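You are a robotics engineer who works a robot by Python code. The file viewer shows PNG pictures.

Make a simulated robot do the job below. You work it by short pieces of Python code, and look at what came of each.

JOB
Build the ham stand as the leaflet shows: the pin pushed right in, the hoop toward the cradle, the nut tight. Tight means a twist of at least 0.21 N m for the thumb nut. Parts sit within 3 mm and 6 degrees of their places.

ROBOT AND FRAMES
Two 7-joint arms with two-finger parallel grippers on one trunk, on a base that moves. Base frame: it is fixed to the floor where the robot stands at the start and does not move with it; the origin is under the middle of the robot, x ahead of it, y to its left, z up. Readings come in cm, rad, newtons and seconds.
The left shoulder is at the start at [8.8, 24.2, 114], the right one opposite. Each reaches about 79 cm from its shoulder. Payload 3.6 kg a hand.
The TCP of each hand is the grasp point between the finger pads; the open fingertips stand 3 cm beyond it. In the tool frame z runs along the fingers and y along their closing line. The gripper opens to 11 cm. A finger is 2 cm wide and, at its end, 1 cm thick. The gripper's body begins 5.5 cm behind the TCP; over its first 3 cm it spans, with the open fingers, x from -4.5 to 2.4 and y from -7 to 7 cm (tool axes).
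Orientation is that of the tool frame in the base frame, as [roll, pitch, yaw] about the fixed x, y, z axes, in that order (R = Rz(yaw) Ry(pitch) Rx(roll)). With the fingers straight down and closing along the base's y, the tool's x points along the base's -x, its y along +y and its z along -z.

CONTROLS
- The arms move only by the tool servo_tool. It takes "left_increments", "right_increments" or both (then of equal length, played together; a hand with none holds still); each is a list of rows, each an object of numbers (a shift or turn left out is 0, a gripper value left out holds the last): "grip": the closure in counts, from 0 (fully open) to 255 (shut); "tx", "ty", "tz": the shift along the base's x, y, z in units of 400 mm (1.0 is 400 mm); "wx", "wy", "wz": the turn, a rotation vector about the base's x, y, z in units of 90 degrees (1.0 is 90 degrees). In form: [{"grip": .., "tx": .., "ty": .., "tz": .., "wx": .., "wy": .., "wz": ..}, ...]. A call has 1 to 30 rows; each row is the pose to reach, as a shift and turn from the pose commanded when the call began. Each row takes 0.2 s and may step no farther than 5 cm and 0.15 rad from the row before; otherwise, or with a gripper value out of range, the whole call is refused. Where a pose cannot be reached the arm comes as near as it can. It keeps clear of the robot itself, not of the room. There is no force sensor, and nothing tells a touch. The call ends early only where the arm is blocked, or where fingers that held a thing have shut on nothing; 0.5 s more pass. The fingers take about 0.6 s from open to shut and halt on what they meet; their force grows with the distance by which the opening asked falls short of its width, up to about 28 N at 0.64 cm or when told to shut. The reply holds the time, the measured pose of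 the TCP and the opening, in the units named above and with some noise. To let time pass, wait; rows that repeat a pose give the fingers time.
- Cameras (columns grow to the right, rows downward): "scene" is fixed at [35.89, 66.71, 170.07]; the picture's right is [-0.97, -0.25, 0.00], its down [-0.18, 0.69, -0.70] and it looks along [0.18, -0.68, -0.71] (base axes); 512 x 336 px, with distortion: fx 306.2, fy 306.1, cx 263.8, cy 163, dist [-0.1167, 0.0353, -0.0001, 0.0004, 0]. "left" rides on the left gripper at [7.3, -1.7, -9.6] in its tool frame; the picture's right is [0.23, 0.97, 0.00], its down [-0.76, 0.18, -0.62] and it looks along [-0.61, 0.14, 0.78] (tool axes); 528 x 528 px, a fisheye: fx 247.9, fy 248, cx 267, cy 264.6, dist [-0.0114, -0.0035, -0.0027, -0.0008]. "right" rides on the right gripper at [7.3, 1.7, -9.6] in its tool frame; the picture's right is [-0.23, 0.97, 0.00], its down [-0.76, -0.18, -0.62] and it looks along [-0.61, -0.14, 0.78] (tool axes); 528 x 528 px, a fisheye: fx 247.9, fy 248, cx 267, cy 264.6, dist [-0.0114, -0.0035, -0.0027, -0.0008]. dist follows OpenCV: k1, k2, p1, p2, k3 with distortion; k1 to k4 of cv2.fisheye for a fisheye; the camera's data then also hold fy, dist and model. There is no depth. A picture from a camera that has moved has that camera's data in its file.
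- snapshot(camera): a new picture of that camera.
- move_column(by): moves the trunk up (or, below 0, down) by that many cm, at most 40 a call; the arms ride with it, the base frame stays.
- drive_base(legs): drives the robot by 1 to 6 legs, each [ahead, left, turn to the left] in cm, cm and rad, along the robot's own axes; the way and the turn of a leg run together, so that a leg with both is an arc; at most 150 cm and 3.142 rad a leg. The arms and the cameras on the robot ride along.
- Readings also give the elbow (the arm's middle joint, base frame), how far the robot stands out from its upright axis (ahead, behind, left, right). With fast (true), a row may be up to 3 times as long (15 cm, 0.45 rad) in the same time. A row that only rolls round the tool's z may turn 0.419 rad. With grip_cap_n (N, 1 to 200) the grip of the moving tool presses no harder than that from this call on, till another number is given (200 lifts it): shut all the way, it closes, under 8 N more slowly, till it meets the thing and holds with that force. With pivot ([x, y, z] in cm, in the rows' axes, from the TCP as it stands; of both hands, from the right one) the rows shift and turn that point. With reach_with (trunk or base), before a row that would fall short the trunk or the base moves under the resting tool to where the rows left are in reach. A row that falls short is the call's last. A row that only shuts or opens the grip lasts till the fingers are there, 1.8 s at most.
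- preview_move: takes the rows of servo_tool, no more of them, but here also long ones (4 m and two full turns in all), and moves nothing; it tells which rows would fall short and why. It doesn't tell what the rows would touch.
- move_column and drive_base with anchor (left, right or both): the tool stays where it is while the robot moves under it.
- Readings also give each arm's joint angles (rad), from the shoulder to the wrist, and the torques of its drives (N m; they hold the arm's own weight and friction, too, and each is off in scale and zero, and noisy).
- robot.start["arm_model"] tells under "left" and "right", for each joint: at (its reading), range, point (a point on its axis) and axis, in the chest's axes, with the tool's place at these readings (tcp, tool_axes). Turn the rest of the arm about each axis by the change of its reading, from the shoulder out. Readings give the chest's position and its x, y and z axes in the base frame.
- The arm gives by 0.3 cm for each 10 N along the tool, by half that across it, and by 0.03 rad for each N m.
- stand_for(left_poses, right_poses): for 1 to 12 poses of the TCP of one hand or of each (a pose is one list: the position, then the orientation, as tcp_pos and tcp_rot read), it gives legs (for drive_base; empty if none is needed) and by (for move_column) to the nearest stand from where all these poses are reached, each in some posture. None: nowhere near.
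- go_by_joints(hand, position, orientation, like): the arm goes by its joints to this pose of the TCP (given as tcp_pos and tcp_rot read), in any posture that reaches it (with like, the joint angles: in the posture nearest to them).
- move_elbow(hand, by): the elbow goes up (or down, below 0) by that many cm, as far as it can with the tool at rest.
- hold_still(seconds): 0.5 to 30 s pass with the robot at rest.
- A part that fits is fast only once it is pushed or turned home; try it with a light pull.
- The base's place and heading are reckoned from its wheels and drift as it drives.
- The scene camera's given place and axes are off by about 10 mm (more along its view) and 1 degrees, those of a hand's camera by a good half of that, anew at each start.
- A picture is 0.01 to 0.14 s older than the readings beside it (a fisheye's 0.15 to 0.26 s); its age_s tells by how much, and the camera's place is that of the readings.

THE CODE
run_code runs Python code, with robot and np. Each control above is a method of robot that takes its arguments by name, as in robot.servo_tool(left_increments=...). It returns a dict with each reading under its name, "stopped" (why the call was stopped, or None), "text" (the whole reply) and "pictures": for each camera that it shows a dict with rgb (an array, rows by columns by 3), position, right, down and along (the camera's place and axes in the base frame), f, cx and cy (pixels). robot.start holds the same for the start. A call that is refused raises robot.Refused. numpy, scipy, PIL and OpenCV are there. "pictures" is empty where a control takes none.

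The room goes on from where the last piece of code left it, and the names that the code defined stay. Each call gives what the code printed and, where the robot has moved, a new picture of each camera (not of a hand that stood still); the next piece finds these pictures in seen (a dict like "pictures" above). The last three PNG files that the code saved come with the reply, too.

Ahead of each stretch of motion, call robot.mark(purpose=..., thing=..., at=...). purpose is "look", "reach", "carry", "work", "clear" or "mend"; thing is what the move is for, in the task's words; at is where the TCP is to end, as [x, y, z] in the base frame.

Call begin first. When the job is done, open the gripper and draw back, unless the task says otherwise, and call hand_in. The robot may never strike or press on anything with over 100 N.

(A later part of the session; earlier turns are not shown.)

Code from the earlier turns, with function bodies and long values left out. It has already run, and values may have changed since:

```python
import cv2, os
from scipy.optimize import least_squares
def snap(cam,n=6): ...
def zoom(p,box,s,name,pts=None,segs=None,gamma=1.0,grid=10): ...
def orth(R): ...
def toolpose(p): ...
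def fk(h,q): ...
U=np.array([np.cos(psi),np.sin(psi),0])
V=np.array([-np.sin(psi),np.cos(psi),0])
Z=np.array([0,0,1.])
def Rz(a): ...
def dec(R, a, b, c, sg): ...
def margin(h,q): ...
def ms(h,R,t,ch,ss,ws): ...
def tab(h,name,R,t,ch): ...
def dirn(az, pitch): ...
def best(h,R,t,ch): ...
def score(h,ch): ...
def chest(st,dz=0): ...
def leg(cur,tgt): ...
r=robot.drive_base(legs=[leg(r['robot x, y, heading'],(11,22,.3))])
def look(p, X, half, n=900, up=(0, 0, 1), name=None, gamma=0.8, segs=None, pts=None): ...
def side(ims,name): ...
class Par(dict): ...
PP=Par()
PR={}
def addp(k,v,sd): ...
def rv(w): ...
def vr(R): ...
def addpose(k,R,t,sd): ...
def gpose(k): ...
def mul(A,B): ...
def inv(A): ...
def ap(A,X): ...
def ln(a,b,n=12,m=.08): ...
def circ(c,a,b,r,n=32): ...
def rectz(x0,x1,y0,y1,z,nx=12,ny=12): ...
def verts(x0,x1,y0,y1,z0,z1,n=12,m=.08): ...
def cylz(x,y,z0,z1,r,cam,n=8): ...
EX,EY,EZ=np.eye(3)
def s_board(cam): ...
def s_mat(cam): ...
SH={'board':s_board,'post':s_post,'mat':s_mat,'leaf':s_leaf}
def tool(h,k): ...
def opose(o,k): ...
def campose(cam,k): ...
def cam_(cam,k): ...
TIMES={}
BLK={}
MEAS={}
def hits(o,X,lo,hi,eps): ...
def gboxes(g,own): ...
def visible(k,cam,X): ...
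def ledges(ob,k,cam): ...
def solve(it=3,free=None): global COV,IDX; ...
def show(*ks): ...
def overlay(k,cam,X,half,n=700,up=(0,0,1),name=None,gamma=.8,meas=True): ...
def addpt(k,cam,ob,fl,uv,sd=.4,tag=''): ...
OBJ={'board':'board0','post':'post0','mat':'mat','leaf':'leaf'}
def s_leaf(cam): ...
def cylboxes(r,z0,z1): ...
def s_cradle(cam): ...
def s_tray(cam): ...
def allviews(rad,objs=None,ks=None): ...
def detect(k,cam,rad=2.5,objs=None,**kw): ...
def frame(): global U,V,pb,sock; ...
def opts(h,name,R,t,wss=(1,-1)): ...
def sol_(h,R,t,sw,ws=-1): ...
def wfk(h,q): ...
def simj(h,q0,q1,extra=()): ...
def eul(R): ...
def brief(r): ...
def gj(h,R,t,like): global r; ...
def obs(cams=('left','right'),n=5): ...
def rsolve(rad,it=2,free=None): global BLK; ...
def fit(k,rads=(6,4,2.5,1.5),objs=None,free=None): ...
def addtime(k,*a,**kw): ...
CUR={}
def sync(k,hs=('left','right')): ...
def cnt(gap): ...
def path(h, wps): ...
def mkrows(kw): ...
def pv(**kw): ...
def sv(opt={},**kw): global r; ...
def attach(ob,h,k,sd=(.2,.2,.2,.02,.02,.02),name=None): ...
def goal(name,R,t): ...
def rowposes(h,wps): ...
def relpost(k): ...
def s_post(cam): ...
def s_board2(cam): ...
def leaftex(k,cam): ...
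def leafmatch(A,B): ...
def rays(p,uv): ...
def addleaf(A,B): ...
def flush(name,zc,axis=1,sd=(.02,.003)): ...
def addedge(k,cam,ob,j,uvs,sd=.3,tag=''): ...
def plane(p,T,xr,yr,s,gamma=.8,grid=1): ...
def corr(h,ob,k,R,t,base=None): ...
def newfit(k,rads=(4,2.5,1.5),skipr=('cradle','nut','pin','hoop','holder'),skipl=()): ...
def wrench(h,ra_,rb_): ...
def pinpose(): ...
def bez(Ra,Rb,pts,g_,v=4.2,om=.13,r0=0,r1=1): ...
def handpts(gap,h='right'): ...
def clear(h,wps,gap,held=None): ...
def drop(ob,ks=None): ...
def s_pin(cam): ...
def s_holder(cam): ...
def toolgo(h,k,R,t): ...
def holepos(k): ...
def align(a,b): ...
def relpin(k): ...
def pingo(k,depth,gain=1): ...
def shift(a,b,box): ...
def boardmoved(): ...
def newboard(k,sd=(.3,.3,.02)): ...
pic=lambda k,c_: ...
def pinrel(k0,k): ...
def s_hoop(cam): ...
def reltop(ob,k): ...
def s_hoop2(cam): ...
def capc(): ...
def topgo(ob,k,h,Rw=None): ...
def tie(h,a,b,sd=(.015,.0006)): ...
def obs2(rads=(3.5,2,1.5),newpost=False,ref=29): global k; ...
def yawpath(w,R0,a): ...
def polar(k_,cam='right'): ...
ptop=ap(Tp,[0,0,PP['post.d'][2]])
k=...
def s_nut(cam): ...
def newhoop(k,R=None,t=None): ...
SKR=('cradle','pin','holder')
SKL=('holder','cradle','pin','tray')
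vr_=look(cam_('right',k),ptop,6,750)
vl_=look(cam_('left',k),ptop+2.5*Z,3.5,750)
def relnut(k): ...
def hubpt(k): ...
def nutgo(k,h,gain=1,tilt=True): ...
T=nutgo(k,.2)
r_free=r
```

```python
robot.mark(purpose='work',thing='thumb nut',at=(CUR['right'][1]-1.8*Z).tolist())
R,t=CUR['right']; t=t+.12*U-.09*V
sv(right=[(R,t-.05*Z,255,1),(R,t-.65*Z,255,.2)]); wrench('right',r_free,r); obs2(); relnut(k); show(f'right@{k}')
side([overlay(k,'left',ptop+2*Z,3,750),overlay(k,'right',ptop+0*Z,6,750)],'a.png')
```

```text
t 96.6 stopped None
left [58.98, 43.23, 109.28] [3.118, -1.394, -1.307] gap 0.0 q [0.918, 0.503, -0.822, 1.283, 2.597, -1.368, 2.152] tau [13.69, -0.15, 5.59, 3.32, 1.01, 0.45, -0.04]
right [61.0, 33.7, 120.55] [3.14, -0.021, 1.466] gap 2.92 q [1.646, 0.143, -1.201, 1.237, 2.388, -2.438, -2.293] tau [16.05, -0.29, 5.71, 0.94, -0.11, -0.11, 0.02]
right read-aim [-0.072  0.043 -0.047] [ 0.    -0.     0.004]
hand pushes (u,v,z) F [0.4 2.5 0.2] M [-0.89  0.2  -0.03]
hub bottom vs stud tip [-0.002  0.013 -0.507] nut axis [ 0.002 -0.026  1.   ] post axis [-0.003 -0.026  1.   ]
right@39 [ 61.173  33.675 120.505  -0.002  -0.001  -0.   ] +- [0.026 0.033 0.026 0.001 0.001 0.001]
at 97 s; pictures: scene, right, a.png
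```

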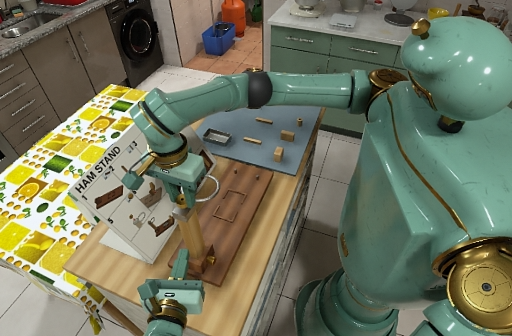

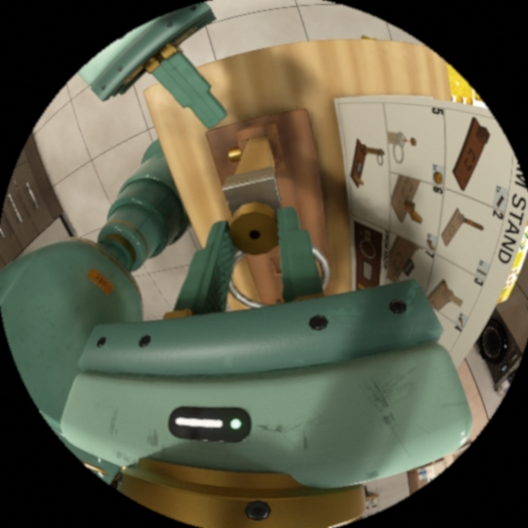

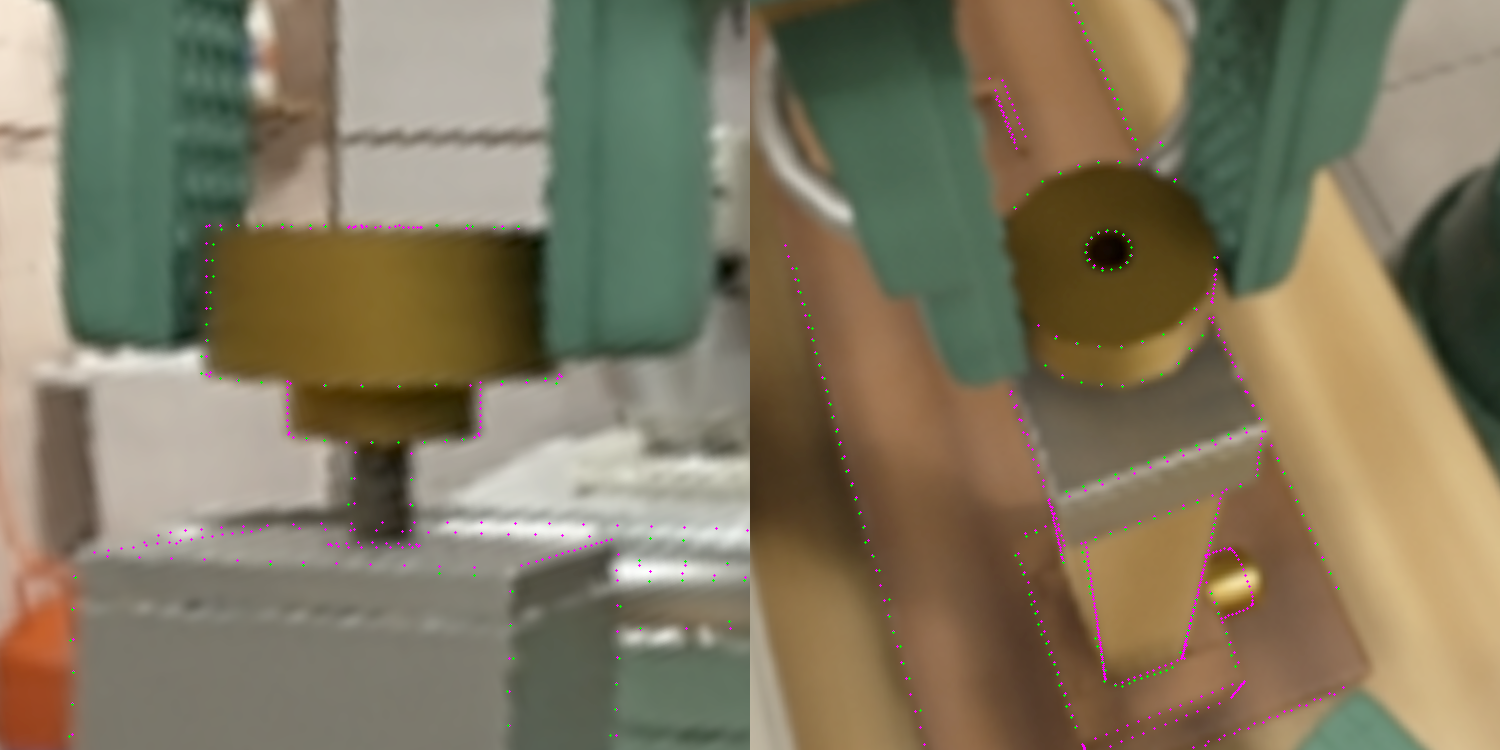

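```python
r_free=r
for i in range(3):
    R,t=CUR['right']; sv(right=[(R,t+.35*R[:,2],255,.18)]); F,M=wrench('right',r_free,r)
    if r['right_joint torques'][0]-r_free['right_joint torques'][0]<-1.6: break
obs2(); relnut(k); reltop('nut',k); show(f'right@{k}')
side([overlay(k,'left',ptop+2*Z,3,750),overlay(k,'right',ptop+0*Z,6,750)],'a.png')
```

```text
t 97.3 stopped None
left [59.0, 43.21, 109.28] [3.118, -1.394, -1.307] gap 0.0 q [0.918, 0.503, -0.822, 1.283, 2.597, -1.368, 2.152] tau [14.11, 0.62, 5.88, 3.55, 1.05, 0.52, -0.01]
right [60.92, 33.71, 120.14] [3.14, -0.019, 1.466] gap 2.92 q [1.635, 0.141, -1.201, 1.241, 2.375, -2.435, -2.295] tau [16.58, 0.72, 6.39, 1.67, 0.0, -0.02, 0.0]
right read-aim [-0.153  0.046 -0.108] [-0.002 -0.     0.004]
hand pushes (u,v,z) F [-3.2 -6.1  0.3] M [ 1.2  -0.5   0.01]
t 97.9 stopped None
left [58.97, 43.24, 109.3] [3.119, -1.394, -1.307] gap 0.0 q [0.918, 0.503, -0.822, 1.283, 2.597, -1.368, 2.152] tau [13.6, 0.06, 6.07, 3.18, 1.06, 0.44, -0.09]
right [60.98, 33.71, 120.0] [3.14, -0.021, 1.467] gap 2.92 q [1.63, 0.143, -1.199, 1.243, 2.368, -2.431, -2.299] tau [14.2, 1.22, 4.88, 1.25, -0.01, -0.12, 0.03]
right read-aim [-0.094  0.039  0.102] [ 0.    -0.     0.005]
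hand pushes (u,v,z) F [-2.9 -7.  -4.7] M [ 1.17 -0.42 -0.02]
hub bottom vs stud tip [-0.003  0.048 -1.156] nut axis [ 0.004 -0.03   1.   ] post axis [-0.003 -0.026  1.   ]
nut vs post top [0.006 0.011 2.495] rot [-0.01   0.007 -2.995]
right@40 [ 61.172  33.693 119.865   0.     -0.001   0.   ] +- [0.024 0.03  0.025 0.001 0.001 0.001]
at 98 s; pictures: scene, right, a.png
```

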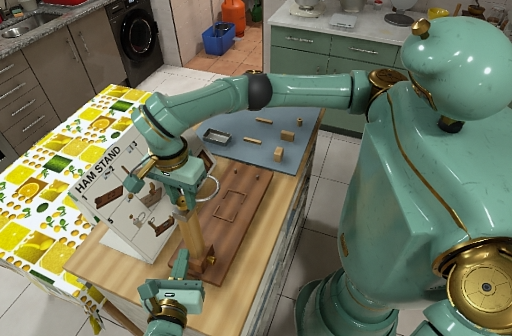

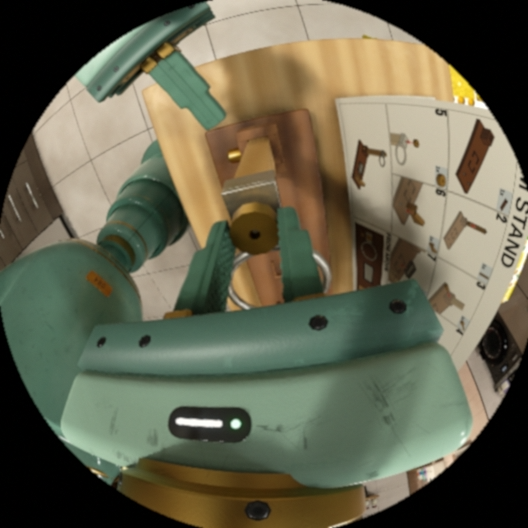

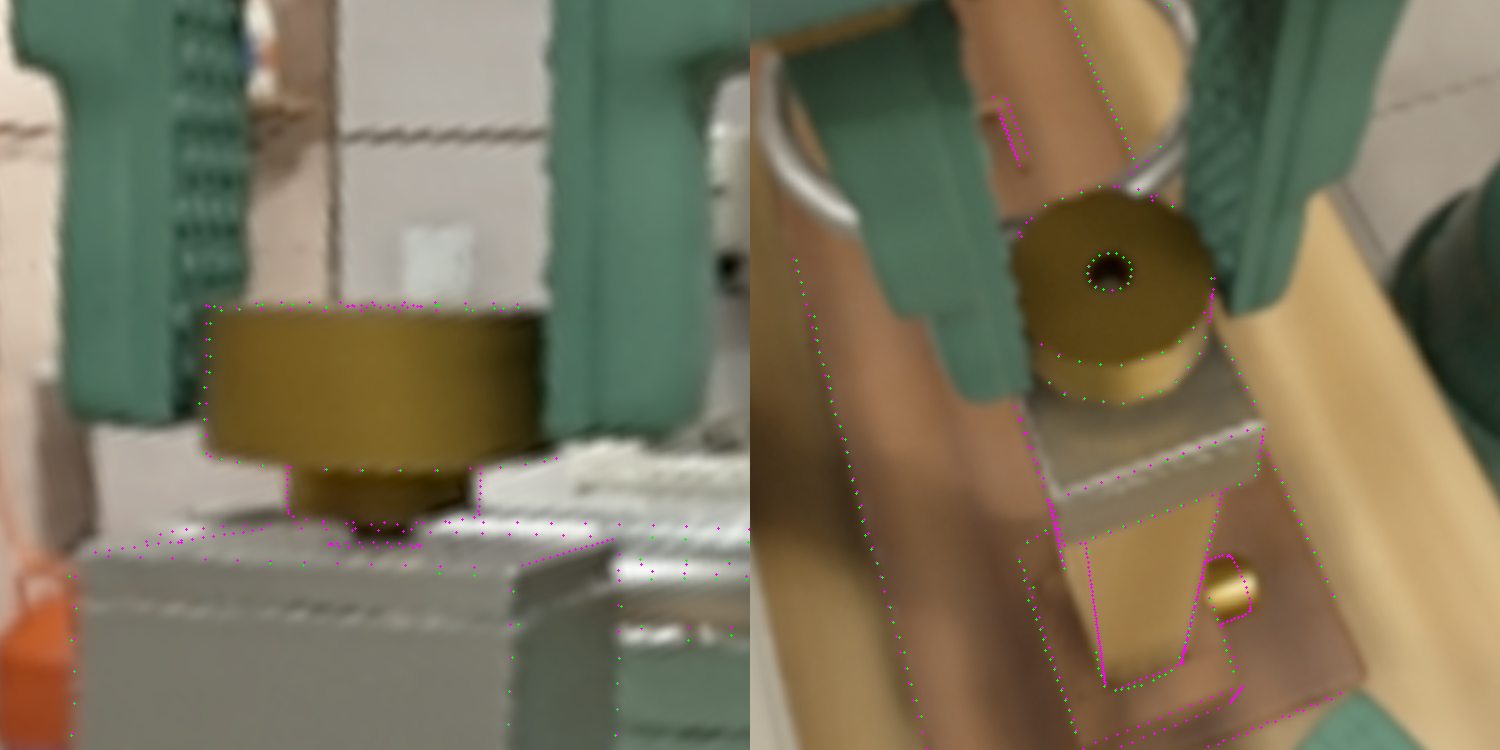

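```python
def turn(a,dz=0,om=.3,g_=255,opt={}):
    R,t=CUR['right']; n=int(np.ceil(abs(a)/om)); w=[(R@Rz(a*(i+1)/n),t+R[:,2]*dz*(i+1)/n,g_,5,.42) for i in range(n)]
    try: return sv(opt,right=w)
    except robot.Refused as e:
        print('refused',e); w=[(R,t+R[:,2]*dz,g_,1)]+[(x[0],t+R[:,2]*dz)+x[2:] for x in w]; return sv(opt,right=w)
turn(2.4,.08); wrench('right',r_free,r)
def obsnut(rads=(3.5,2,1.5)):
    global k
    nm=f'post.b{max(TIMES)+1}'; addpose(nm,*gpose(OBJ['post'][1]),[.04,.04,.02,.01,.01,.015]); OBJ['post']=('board',nm)
    k=obs(); tie('left',29,k); newhoop(k); TIMES[k]['skip']['right']+=list(SKR); TIMES[k]['skip']['left']+=list(SKL)
    fr=[nm,OBJ['hoop'][1],f'left@{k}',f'right@{k}']
    for b in [(2,'right'),(6,'right')]: addleaf(b,(k,'right'))
    fit(k,rads,free=fr); relnut(k); reltop('nut',k); reltop('hoop',k)
    side([overlay(k,'left',ptop+1*Z,3.5,750),overlay(k,'right',ptop+0*Z,6,750)],'a.png')
obsnut()
```

```text
t 99.9 stopped None
left [58.89, 43.33, 109.23] [3.118, -1.396, -1.307] gap 0.0 q [0.918, 0.503, -0.822, 1.283, 2.597, -1.368, 2.152] tau [14.05, 0.62, 6.29, 3.3, 0.96, 0.45, -0.04]
right [60.93, 33.91, 119.88] [-3.121, 0.024, -0.93] gap 2.92 q [1.948, 0.182, -1.728, 1.248, 2.489, -1.873, -0.271] tau [14.24, 3.11, 3.5, -0.9, -0.14, -1.11, 0.0]
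right read-aim [-0.145  0.237  0.062] [0.011 0.001 0.008]
hand pushes (u,v,z) F [ 7.9 -2.9 -1. ] M [-0.79  1.62  0.07]
hub bottom vs stud tip [-0.062  0.1   -1.197] nut axis [-0.007 -0.034  0.999] post axis [ 0.002 -0.03   1.   ]
nut vs post top [-0.074  0.058  2.452] rot [-0.    -0.01   0.896]
hoop vs post top [ 0.08  -0.096  0.49 ] rot [ 0.086  0.015 -0.003]
at 100 s; pictures: scene, right, a.png
```

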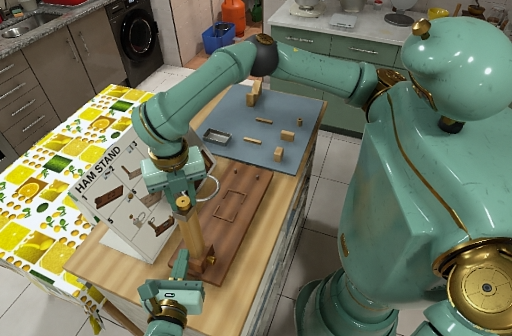

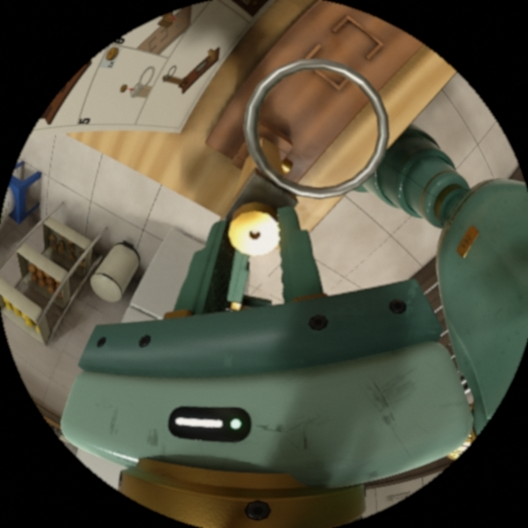

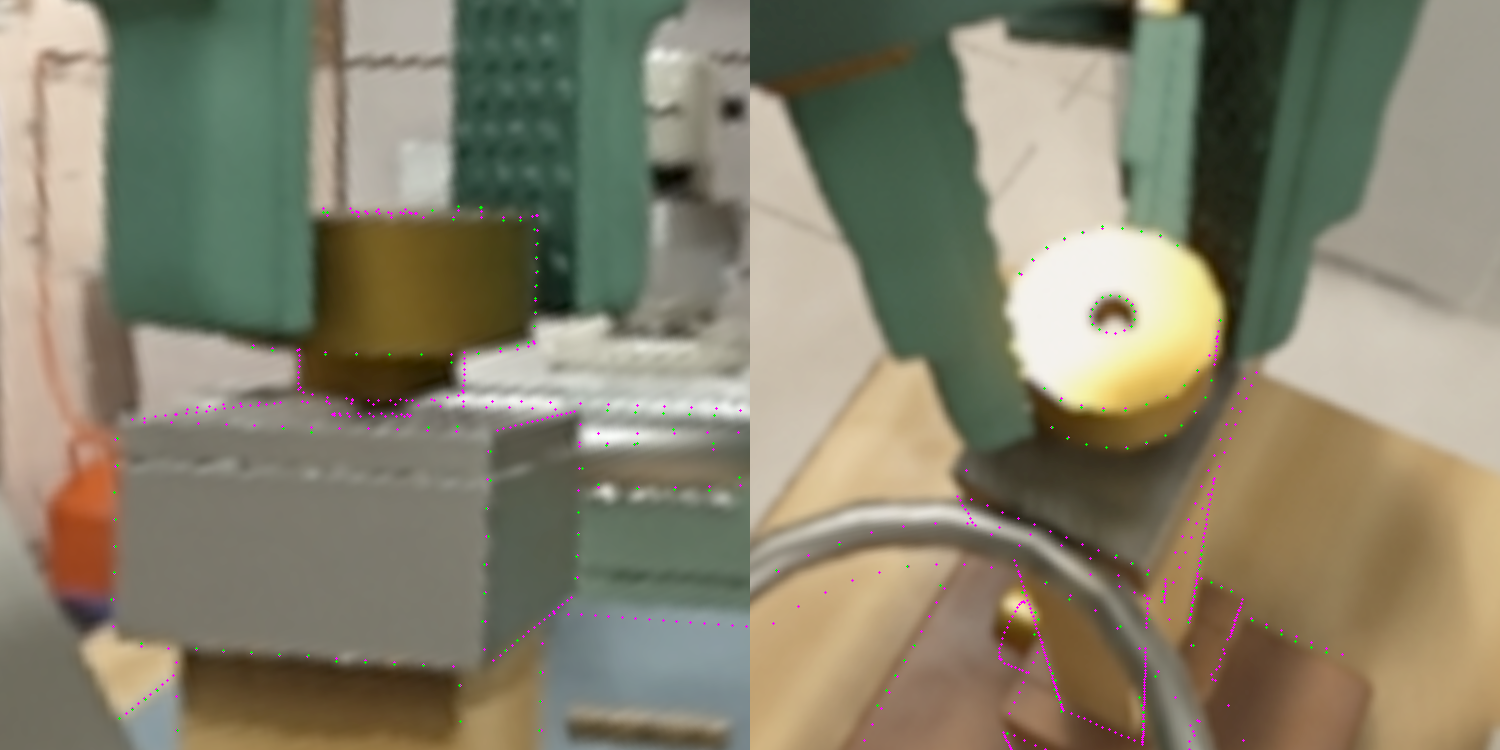

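```python
def geo(rd,h='right'):
    R,t,pts,axs=fk(h,rd[h+'_joint angles']); C=orth(np.array(rd['chest axes']).T); return C@R,C@t,pts@C.T,axs@C.T
def greg(rd):
    R,t,pts,axs=geo(rd); cols=[]
    for p,n in ((pts[3],3),(pts[5],4),(t-6*R[:,2],7),(t-9*R[:,2]+7*R[:,0],7)):
        c_=np.cross(axs,p-pts)[:,2]/100; c_[n:]=0; cols.append(c_)
    return np.array(cols).T
freeK=[0,1,2,3,4,11,12,13,14,15,16,22,28,29,30,35,36,37,38,39]
A_=np.array([greg(TIMES[k_]['rd']) for k_ in freeK]); Y_=np.array([TIMES[k_]['rd']['right_joint torques'] for k_ in freeK]); SDT=np.array([.4,.45,.25,.3,.07,.07,.045])
s_=least_squares(lambda x:np.r_[(((A_@x[:4])*x[4:11]+x[11:]-Y_)/SDT).ravel(),(x[4:11]-1)/.06],np.r_[20,10,8,1,np.ones(7),np.zeros(7)]); GX=s_.x
print(GX,((A_@GX[:4])*GX[4:11]+GX[11:]-Y_).std(0))
def load(rd,at=3.0,msd=.3,pr=True):
    R,t,pts,axs=geo(rd); dt=(np.array(rd['right_joint torques'])-GX[11:])/GX[4:11]-greg(rd)@GX[:4]
    J=np.c_[np.cross(axs,t+at*R[:,2]-pts)/100,axs]; x=np.linalg.lstsq(np.r_[J/SDT[:,None],np.diag([1/50]*3+[1/msd,1/msd,1])],np.r_[dt/SDT,np.zeros(6)],rcond=None)[0]; B=np.array([U,V,Z])
    if pr: print('F',(B@x[:3]).round(1),'M',(B@x[3:]).round(2),'j7',dt[6].round(3),'res',((J@x-dt)/SDT).round(1))
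    return B@x[:3],dt[6]
for k_ in (10,24,33,34,38,39,40,41): load(TIMES[k_]['rd'])
print(shift(pic(39,'left'),pic(k,'left'),(160,285,215,325)),shift(pic(39,'left'),pic(k,'left'),(60,110,200,240)),shift(pic(39,'left'),pic(k,'left'),(240,125,310,160)))
side([zoom(pic(k_,'left'),(250,60,320,130),8,'x.png') for k_ in (39,40,41)],'a.png'); os.remove('x.png')
```

```text
[25.618 11.867  7.912  0.153  0.969  0.999  0.965  1.045  0.977  1.039  1.     0.204  0.082  0.241  0.36  -0.071  0.005 -0.032] [0.508 0.36  0.256 0.232 0.076 0.068 0.037]
F [-0.6  5.3 -8.2] M [ 0.11 -0.31 -0.48] j7 0.251 res [ 0.6  0.4  0.2  0.4  0.   0.3 -0.2]
F [20.7  2.5  2.2] M [-0.11  0.3   0.32] j7 -0.268 res [ 0.1 -0.7 -0.7 -0.2 -0.  -0.1  0.2]
F [-0.9 -1.   1.2] M [ 0.12 -0.14 -0.  ] j7 0.001 res [-0.2 -0.6  0.2 -0.9  0.2 -0.2  0. ]
F [-2.2 -0.9 -5.3] M [-0.22 -0.13 -0.05] j7 0.052 res [-0.7  0.7  0.7  0.4 -0.1  0.  -0. ]
F [ 0.7  0.1 -0.6] M [ 0.13  0.03 -0.01] j7 0.011 res [-0.  -0.5  0.1 -0.4  0.1 -0.2  0.1]
F [ 0.   0.1 -1.6] M [-0.19 -0.02 -0.04] j7 0.052 res [ 0.4  0.9 -0.6  0.6 -0.1  0.5 -0.2]
F [-0.6 -3.1 -5.2] M [ 0.24 -0.   -0.06] j7 0.061 res [ 0.8 -0.6 -0.7 -0.9  0.2 -0.1 -0. ]
F [-0.3 -7.3 -4.9] M [ 0.12  0.05 -0.03] j7 0.032 res [-0.4 -0.4  0.4 -0.3 -0.  -0.2  0.1]
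[-0.011 -0.256] [-0.004  0.062] [-0.421 -0.276]
at 100 s; pictures: a.png
```

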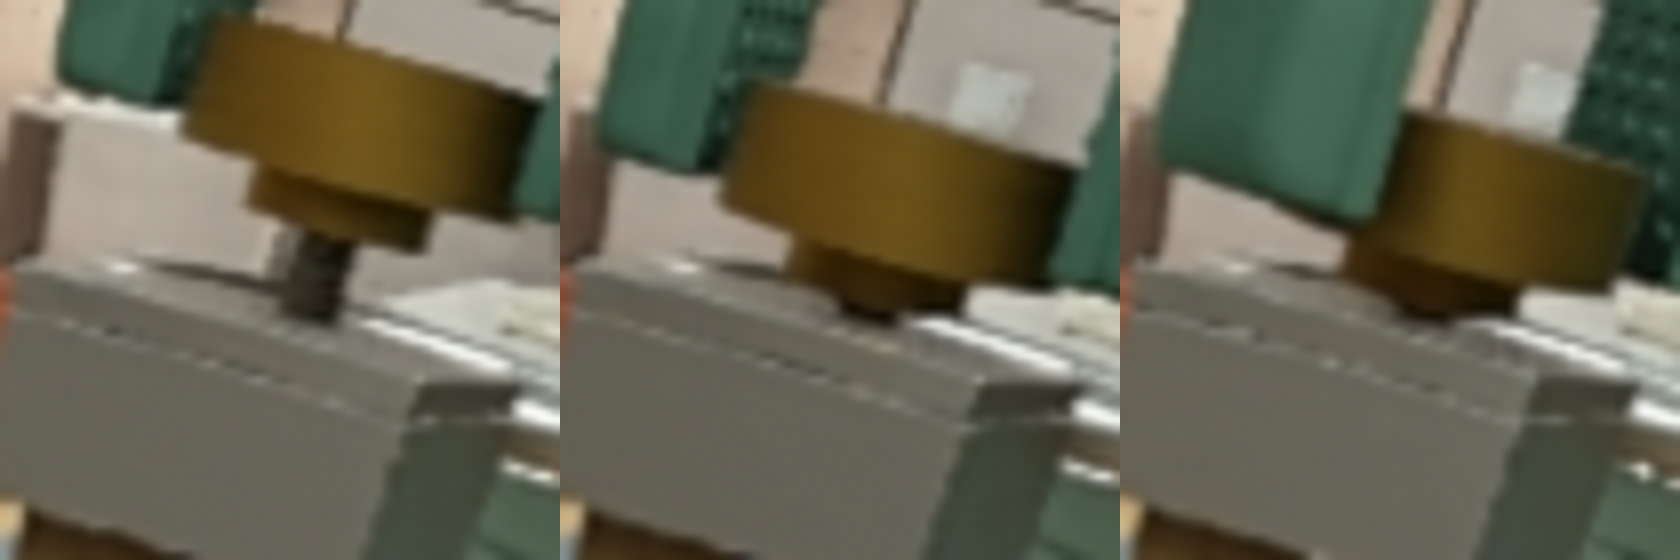

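```python
def turn(a,d=(0,0,0),om=.3,g_=255,opt={},A=None,pre=[],post=[]):
    R,t=CUR['right']; R=R if A is None else A@R; n=int(np.ceil(abs(a)/om)); d=np.array(d,float)
    w=pre+[(R@Rz(a*(i+1)/n),t+(d[0]*U+d[1]*V)*min(1,(i+1)/2)+d[2]*Z*(i+1)/n,g_,5,.42) for i in range(n)]
    w+=[w[-1][:2]+(x,5,.42) for x in post]
    tx=robot.preview_move(**mkrows(dict(right=w)))['text']
    if 'every row' not in tx: print('NOT MOVED',tx); return False
    sv(opt,right=w); return True
R,t=CUR['right']; A=rv(-.012*U); 
try: turn(3.0,(0,.5,-.04),A=A)
except robot.Refused as e:
    print(e); sv(right=[(A@R@Rz(.12),t+.5*V,255,1,.15)]); turn(2.9,(0,0,-.04))
load(r); obsnut()
```

```text
row 1 steps farther than a row can; nothing moved
t 100.5 stopped None
left [58.9, 43.18, 109.18] [3.118, -1.393, -1.306] gap 0.0 q [0.918, 0.503, -0.822, 1.283, 2.597, -1.368, 2.152] tau [14.13, 0.24, 5.8, 3.67, 1.02, 0.45, -0.07]
right [61.05, 34.15, 119.89] [-3.132, 0.008, -1.053] gap 2.92 q [1.965, 0.152, -1.763, 1.213, 2.517, -1.873, -0.162] tau [15.18, 0.99, 5.12, -1.48, -0.03, -0.12, 0.08]
right read-aim [-0.079 -0.02   0.072] [ 0.003 -0.002  0.005]
t 102.8 stopped None
left [58.81, 43.27, 109.35] [3.118, -1.393, -1.306] gap 0.0 q [0.915, 0.499, -0.822, 1.274, 2.599, -1.372, 2.147] tau [14.01, 0.12, 5.87, 3.64, 1.03, 0.51, -0.01]
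right [61.06, 34.31, 119.85] [3.135, -0.002, 2.326] gap 2.92 q [2.121, 0.089, -2.047, 1.208, 2.676, -1.651, 2.557] tau [14.6, 1.16, 3.95, -2.58, 0.07, 0.08, 0.04]
right read-aim [-0.069  0.14   0.072] [-0.003 -0.001  0.001]
F [ 0.1  0.3 -4.4] M [-0.07  0.11 -0.08] j7 0.071 res [-1.   1.1  1.4  0.6 -0.4 -0.1  0.2]
hub bottom vs stud tip [-0.295  0.4   -1.173] nut axis [0.006 0.002 1.   ] post axis [-0.003 -0.016  1.   ]
nut vs post top [-0.285  0.41   2.473] rot [-0.02  -0.013 -2.139]
hoop vs post top [ 0.084 -0.175  0.437] rot [ 0.089  0.001 -0.006]
at 103 s; pictures: scene, right, a.png
```

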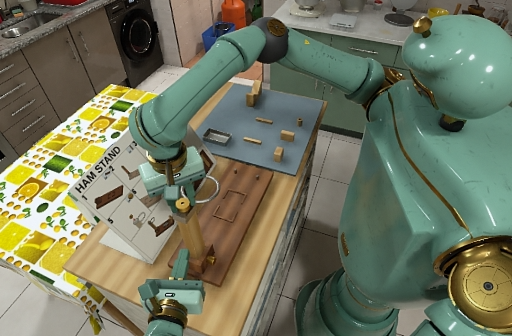

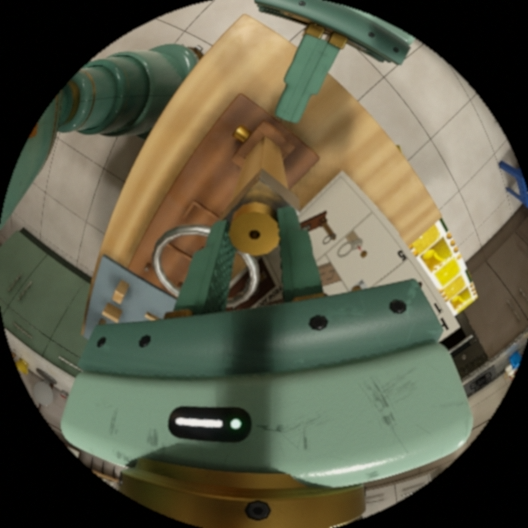

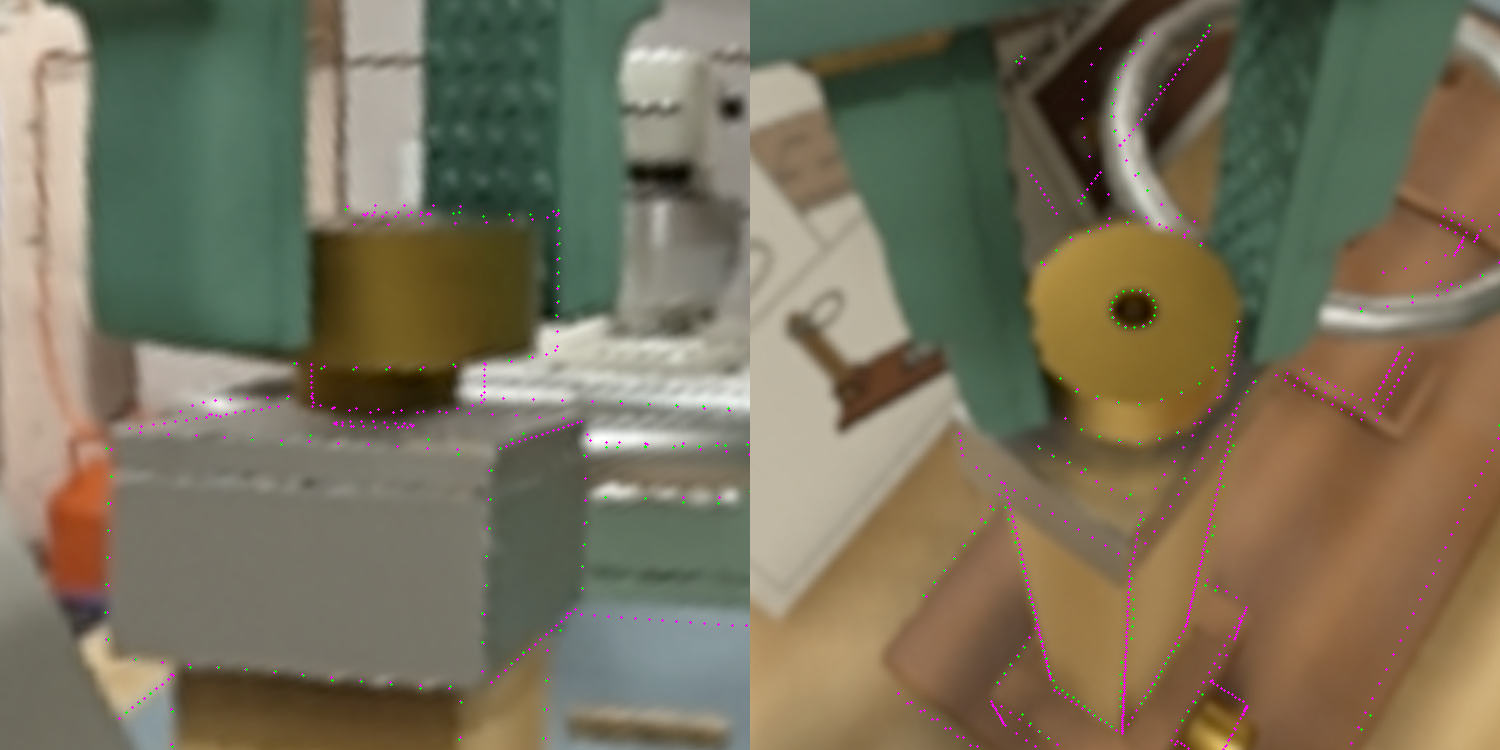

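```python
def forget(k_):
    for key in [x for x in list(BLK) if x[0]==k_ or (x[0]=='leaf' and x[2][0]==k_)]: BLK.pop(key); MEAS.pop(key,None)
forget(41); forget(42)
def back(a,d=(0,-.25,0)):
    R,t=CUR['right']; t=t+d[0]*U+d[1]*V+d[2]*Z; n=int(np.ceil(a/.41)); g_=cnt(4.2)
    w=[(R,CUR['right'][1],g_,1),(R@Rz(-.1),t,g_,1)]+[(R@Rz(-.1-(a-.1)*(i+1)/n),t,g_,5,.42) for i in range(n)]
    tx=robot.preview_move(**mkrows(dict(right=w)))['text']
    if 'every row' not in tx: print('NOT MOVED',tx); return False
    sv(right=w); return True
back(np.radians(330),(0,-.4,.1)); load(r)
addpose('nut.p',np.eye(3),[0,0,PP['post.d'][2]+2.4],[.03,.03,.3,.005,.005,1e-5]); OBJ['nut']=('post','nut.p')
OBJ['post']=TIMES[39]['obj']['post']; OBJ['hoop']=TIMES[39]['obj']['hoop']
def obsfree(rads=(5,3.5,2,1.5)):
    global k
    n_=max(TIMES)+1; nm=f'post.b{n_}'; addpose(nm,*gpose(OBJ['post'][1]),[.04,.04,.01,.01,.01,.015]); OBJ['post']=('board',nm)
    nn=f'nut.p{n_}'; addpose(nn,np.eye(3),[0,0,PP[OBJ['nut'][1]][2]],[.03,.03,.3,.005,.005,1e-5]); OBJ['nut']=('post',nn)
    k=obs(); tie('left',29,k); newhoop(k); newboard(k,(.05,.05,.004)); TIMES[k]['skip']['right']+=list(SKR); TIMES[k]['skip']['left']+=list(SKL)
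    fr=[nm,nn,OBJ['hoop'][1],OBJ['board'],f'left@{k}',f'right@{k}']
    fit(k,rads,free=fr); reltop('nut',k); reltop('hoop',k); print('nut in tool',mul(inv(tool('right',k)),opose('nut',k))[1],'post tilt',vr(gpose(nm)[0]),'board',PP[OBJ['board']])
    side([overlay(k,'left',ptop+1*Z,3.5,750),overlay(k,'right',ptop+0*Z,6,750)],'a.png')
obsfree()
```

```text
NOT MOVED right hand would fall short: row 11, 12, 13, 14, 15, 16, 17 (row 11: joint 5, 7 at its end (1 is at the shoulder); short by 0.1 cm and 2.147 rad; another posture of the arm reaches the last pose; with reach_with the robot looks for a place from which the rows are in reach)
F [ 0.1  0.3 -4.4] M [-0.07  0.11 -0.08] j7 0.071 res [-1.   1.1  1.4  0.6 -0.4 -0.1  0.2]
nut vs post top [-0.028 -0.012  2.391] rot [-0.001  0.    -0.   ]
hoop vs post top [0.088 0.045 0.484] rot [0.091 0.048 0.007]
nut in tool [-0.153 -0.224  1.609] post tilt [ 0.018 -0.004 -0.007] board [59.409 18.17  92.325  0.     0.    -0.001]
at 103 s; pictures: scene, a.png
```

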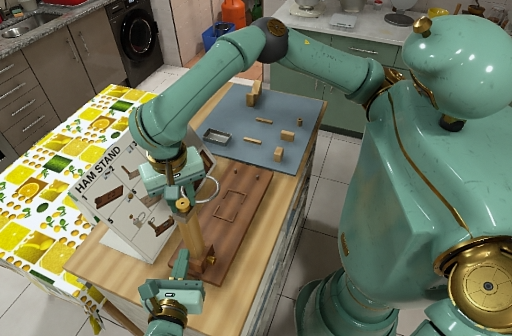

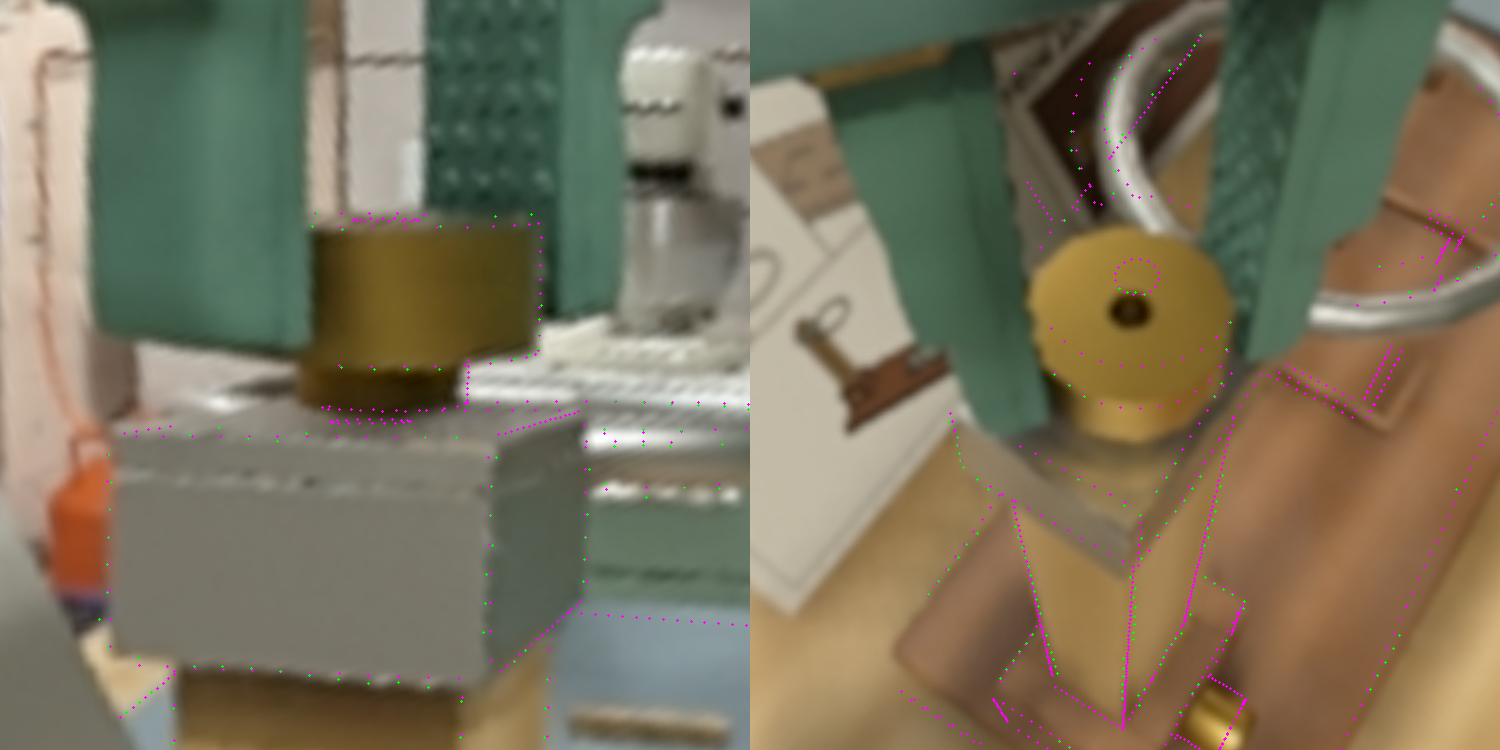

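```python
forget(43)
_path=path
def path(h,wps):
    rows=_path(h,wps); pw=np.zeros(3)
    for x in rows:
        w=np.array([x['wx'],x['wy'],x['wz']]); n=np.linalg.norm(w)
        if n>1e-9: w=min([w+4*j*w/n for j in (-1,0,1)],key=lambda c_:np.linalg.norm(c_-pw))
        x['wx'],x['wy'],x['wz']=map(float,w); pw=w
    return rows
p=pic(43,'right'); print(p['age_s'],[pic(k_,'right')['age_s'] for k_ in (39,40,41,42)],eul(toolpose(p)[0]),r['right_tcp_rot'],PP['right@43']-PR['right@43'][0],PP['right@42']-PR['right@42'][0])
s=seen['right']; print(s['age_s'],shift(p,s,(330,190,420,270)),shift(p,s,(170,60,260,150)))
PP['right@43'][:]=PR['right@43'][0]
overlay(43,'right',ptop-5*Z,16,900,name='a.png');
```

```text
0.157 [0.165, 0.187, 0.178, 0.157] [3.1334221721521223, -0.0003331923609093401, 2.3232615996696575] [3.135, -0.002, 2.326] [ 0.051  0.086 -0.449 -0.015  0.003 -0.009] [-0.111  0.298  0.04  -0.01  -0.    -0.009]
0.157 [ 0.014 -0.026] [0.008 0.01 ]
at 103 s; pictures: a.png
```

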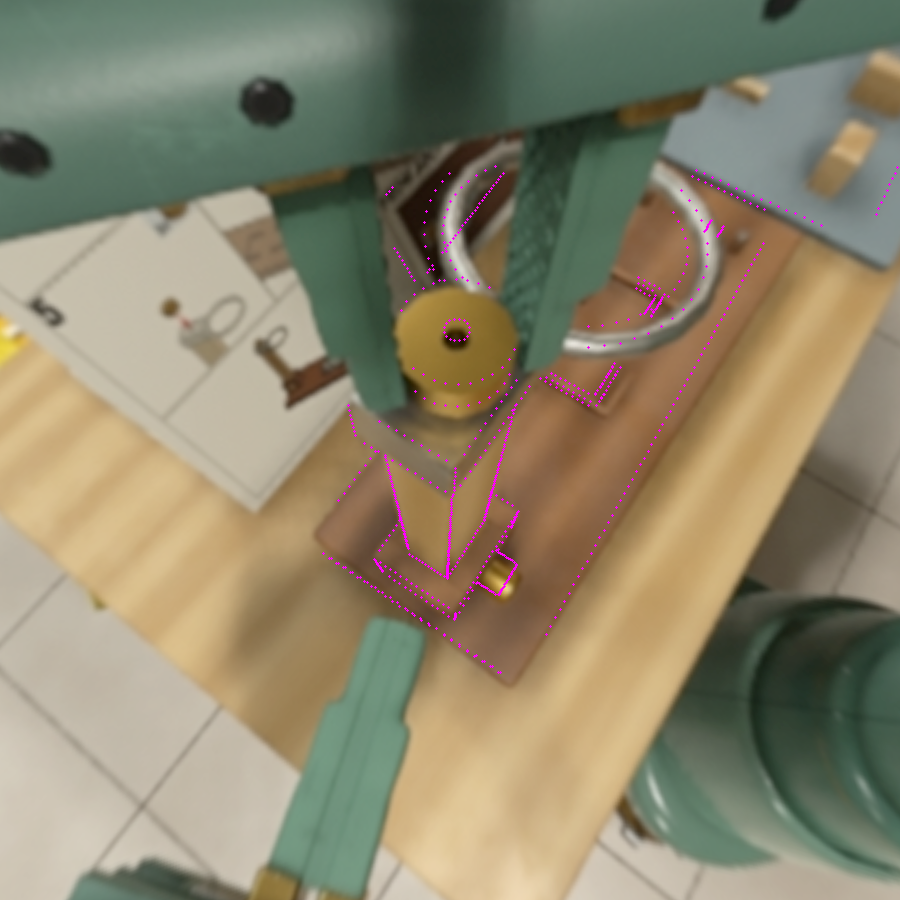

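```python
OBJ['post']=TIMES[39]['obj']['post']; OBJ['hoop']=TIMES[39]['obj']['hoop']; OBJ['board']=TIMES[39]['obj']['board']
def back(a,d=(0,-.25,0)):
    R,t=CUR['right']; t=t+d[0]*U+d[1]*V+d[2]*Z; n=int(np.ceil((a-.1)/.41)); g_=cnt(4.2)
    w=[(R,CUR['right'][1],g_,1),(R@Rz(-.1),t,g_,1)]+[(R@Rz(-.1-(a-.1)*(i+1)/n),t,g_,5,.42) for i in range(n)]+[(R@Rz(-a),t,cnt(3.7),1)]
    tx=robot.preview_move(**mkrows(dict(right=w)))['text']
    if 'every row' not in tx: print('NOT MOVED',tx); return False
    sv(right=w); return True
if back(np.radians(330),(0,-.4,.1)): load(r); obsfree()
```

```text
t 107.1 stopped None
left [58.86, 43.27, 109.34] [3.116, -1.393, -1.305] gap 0.0 q [0.915, 0.499, -0.822, 1.274, 2.599, -1.372, 2.147] tau [14.17, 0.51, 6.01, 4.16, 1.0, 0.49, -0.05]
right [60.97, 33.73, 119.83] [-3.141, -0.006, 1.808] gap 3.7 q [1.581, 0.115, -1.133, 1.227, 2.377, -2.541, -2.574] tau [17.17, 0.29, 5.92, 1.9, -0.01, 0.06, 0.0]
right read-aim [-0.115 -0.042 -0.048] [-0.003  0.004  0.006]
F [-0.5 -1.   0.1] M [ 0.1  -0.01 -0.04] j7 0.032 res [-0.3 -0.6  0.4 -0.4  0.1 -0.3  0.1]
nut vs post top [-0.015  0.025  2.419] rot [0.004 0.003 0.   ]
hoop vs post top [ 0.102 -0.145  0.514] rot [ 0.099  0.025 -0.   ]
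nut in tool [0.263 0.108 1.859] post tilt [ 0.016 -0.002  0.006] board [59.399 18.171 92.325  0.     0.    -0.001]
at 107 s; pictures: scene, right, a.png
```

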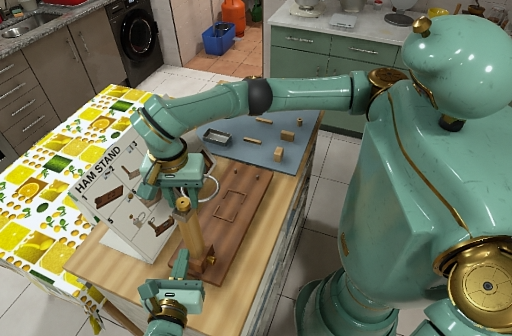

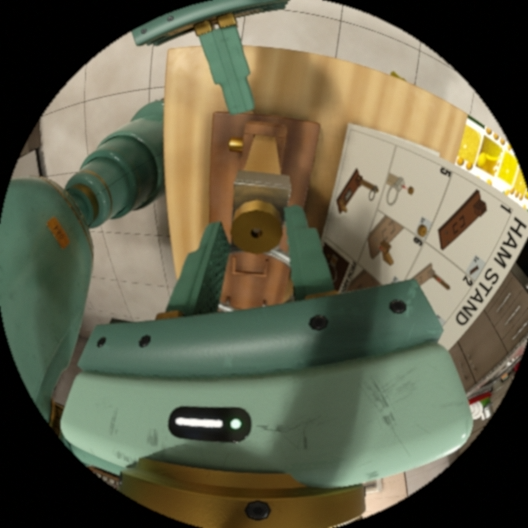

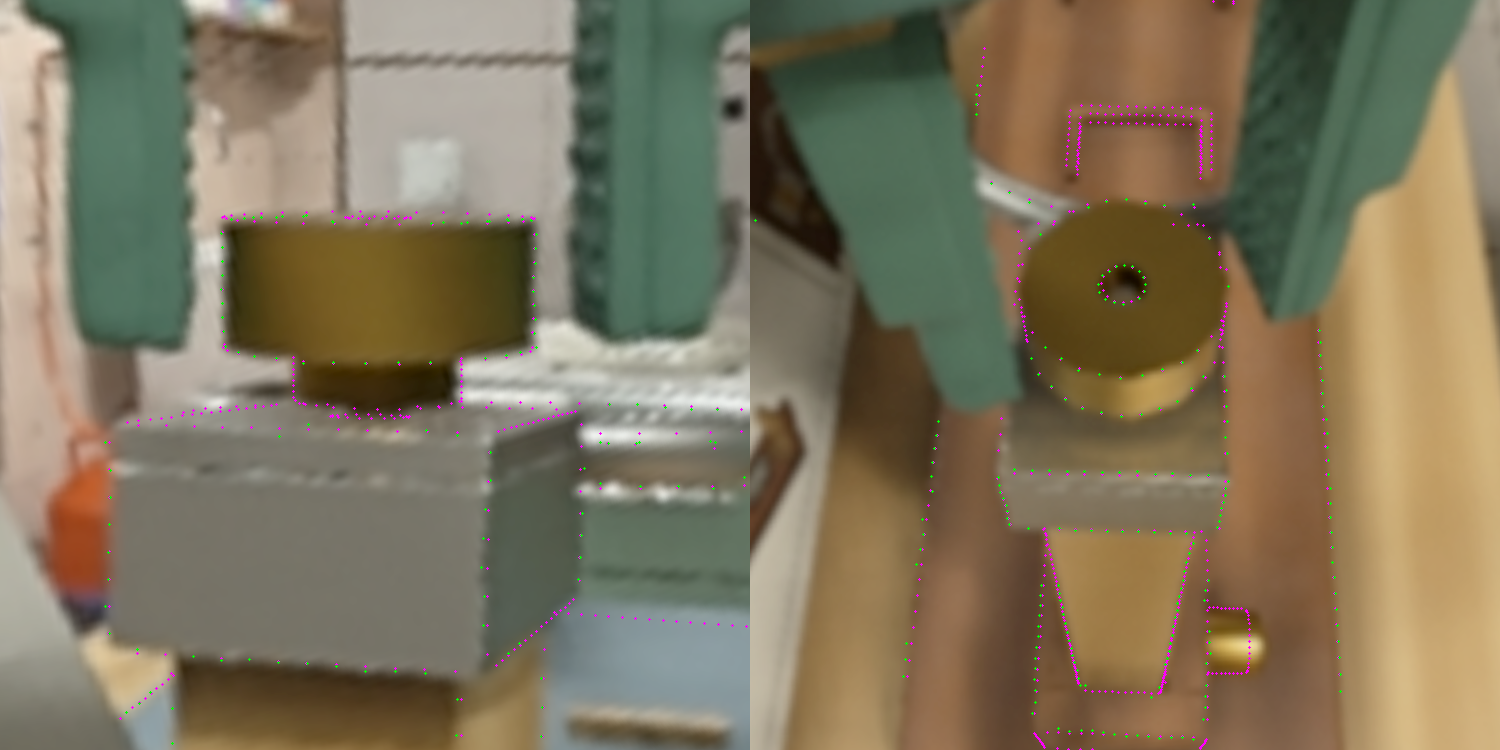

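```python
def pinviews(ks,cam='right',name='a.png'):
    ims=[]
    for k_ in ks:
        T=(opose('board',k_)[0],holepos(k_)); ims.append(plane(cam_(cam,k_),T,(-4.2,1.2),(-3,3),45,gamma=.7))
    side(ims,name)
pinviews([31,34,37,39,40,k]); print(PP['pin.b'],PR['pin.b'][0])
Sn=snap('scene',8); side([zoom(p,(185,240,230,285),14,'x.png') for p in (pic(29,'scene'),Sn)],'b.png'); os.remove('x.png')
```

```text
[-4.241 16.392  2.842 -0.    -0.001  0.002] [-4.746 16.389  2.841  0.     0.     0.   ]
at 107 s; pictures: a.png, b.png
```

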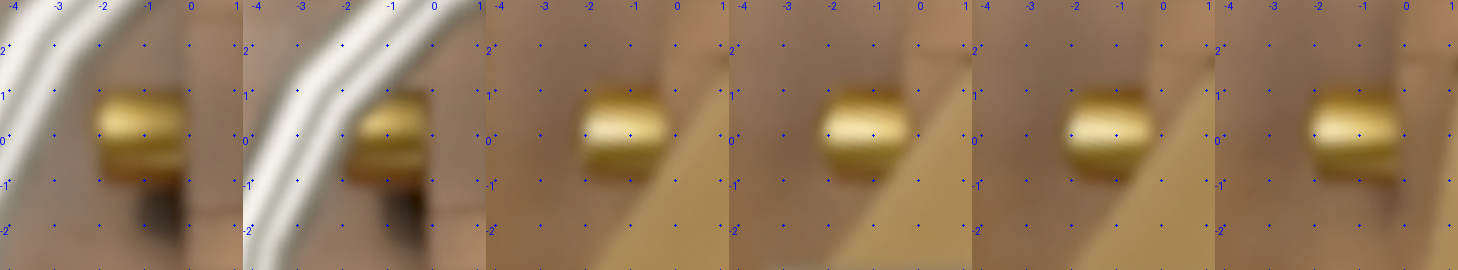

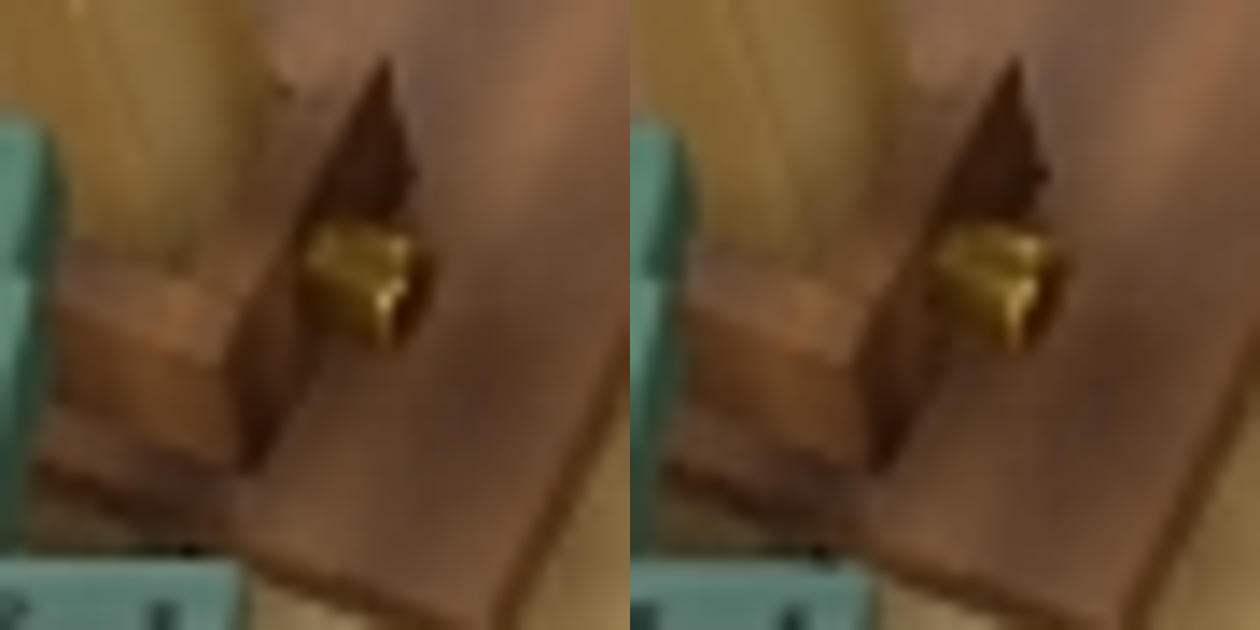

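```python
drop('pin',range(26,200)); PP['pin.b'][:]=PR['pin.b'][0]
def centre():
    p=mul(inv(tool('right',k)),opose('nut',k))[1]; R,t=CUR['right']; d=p-[.05,-.04,2.05]; d[:2]*=.8; d[2]*=.6; return R@d
def stroke(a,d=None,cap=10):
    R,t=CUR['right']; t=t+(centre() if d is None else d); n=int(np.ceil(a/.36))
    w=[(R,t,cnt(3.3),1),(R,t,255,1)]+[(R@Rz(a*(i+1)/n),t+R[:,2]*.085*a/6.283*(i+1)/n,255,5,.42) for i in range(n)]
    tx=robot.preview_move(**mkrows(dict(right=w)))['text']
    if 'every row' not in tx: print('NOT MOVED',tx); return None
    sv(dict(grip_cap_n=cap),right=w); return load(r)
F,tq=stroke(np.radians(330))
if abs(tq)<.16 and np.linalg.norm(F[:2])<9:
    if back(np.radians(330),(0,-.1,0)): load(r); obsfree()
```

```text
t 112.0 stopped None
left [58.86, 43.29, 109.34] [3.116, -1.393, -1.305] gap 0.0 q [0.916, 0.501, -0.822, 1.278, 2.599, -1.37, 2.149] tau [14.25, 0.48, 5.94, 3.63, 1.06, 0.49, -0.06]
right [61.23, 33.96, 119.85] [3.133, -0.005, 2.324] gap 2.74 q [2.098, 0.113, -2.004, 1.218, 2.642, -1.681, 2.587] tau [16.22, 2.25, 5.85, -3.16, -0.06, -0.07, -0.03]
right read-aim [ 0.069 -0.004 -0.066] [ 0.001 -0.    -0.001]
F [ 0.2 -0.3  0.8] M [-0.03  0.08  0.  ] j7 0.001 res [ 1.2 -0.4 -1.2  0.4  0.1  0.3 -0.1]
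t 116.1 stopped None
left [58.86, 43.27, 109.34] [3.118, -1.393, -1.305] gap 0.0 q [0.915, 0.501, -0.822, 1.276, 2.599, -1.37, 2.147] tau [14.0, -0.31, 5.53, 3.69, 0.96, 0.49, -0.03]
right [61.03, 33.88, 119.79] [-3.141, -0.005, 1.808] gap 3.85 q [1.595, 0.113, -1.148, 1.216, 2.374, -2.517, -2.595] tau [17.5, 0.24, 5.77, 1.62, 0.02, 0.01, 0.04]
right read-aim [-0.12   0.015 -0.126] [-0.004  0.004  0.006]
F [-0.7 -1.2  0.5] M [-0.05  0.01 -0.08] j7 0.072 res [-0.9 -0.2  0.9  0.2 -0.  -0.3  0.1]
nut vs post top [0.01  0.014 2.331] rot [ 0.002  0.001 -0.   ]
hoop vs post top [ 0.091 -0.135  0.531] rot [ 0.101  0.031 -0.005]
nut in tool [ 0.067 -0.108  2.075] post tilt [ 0.015 -0.002  0.006] board [59.414 18.14  92.325  0.     0.     0.001]
at 116 s; pictures: scene, a.png
```

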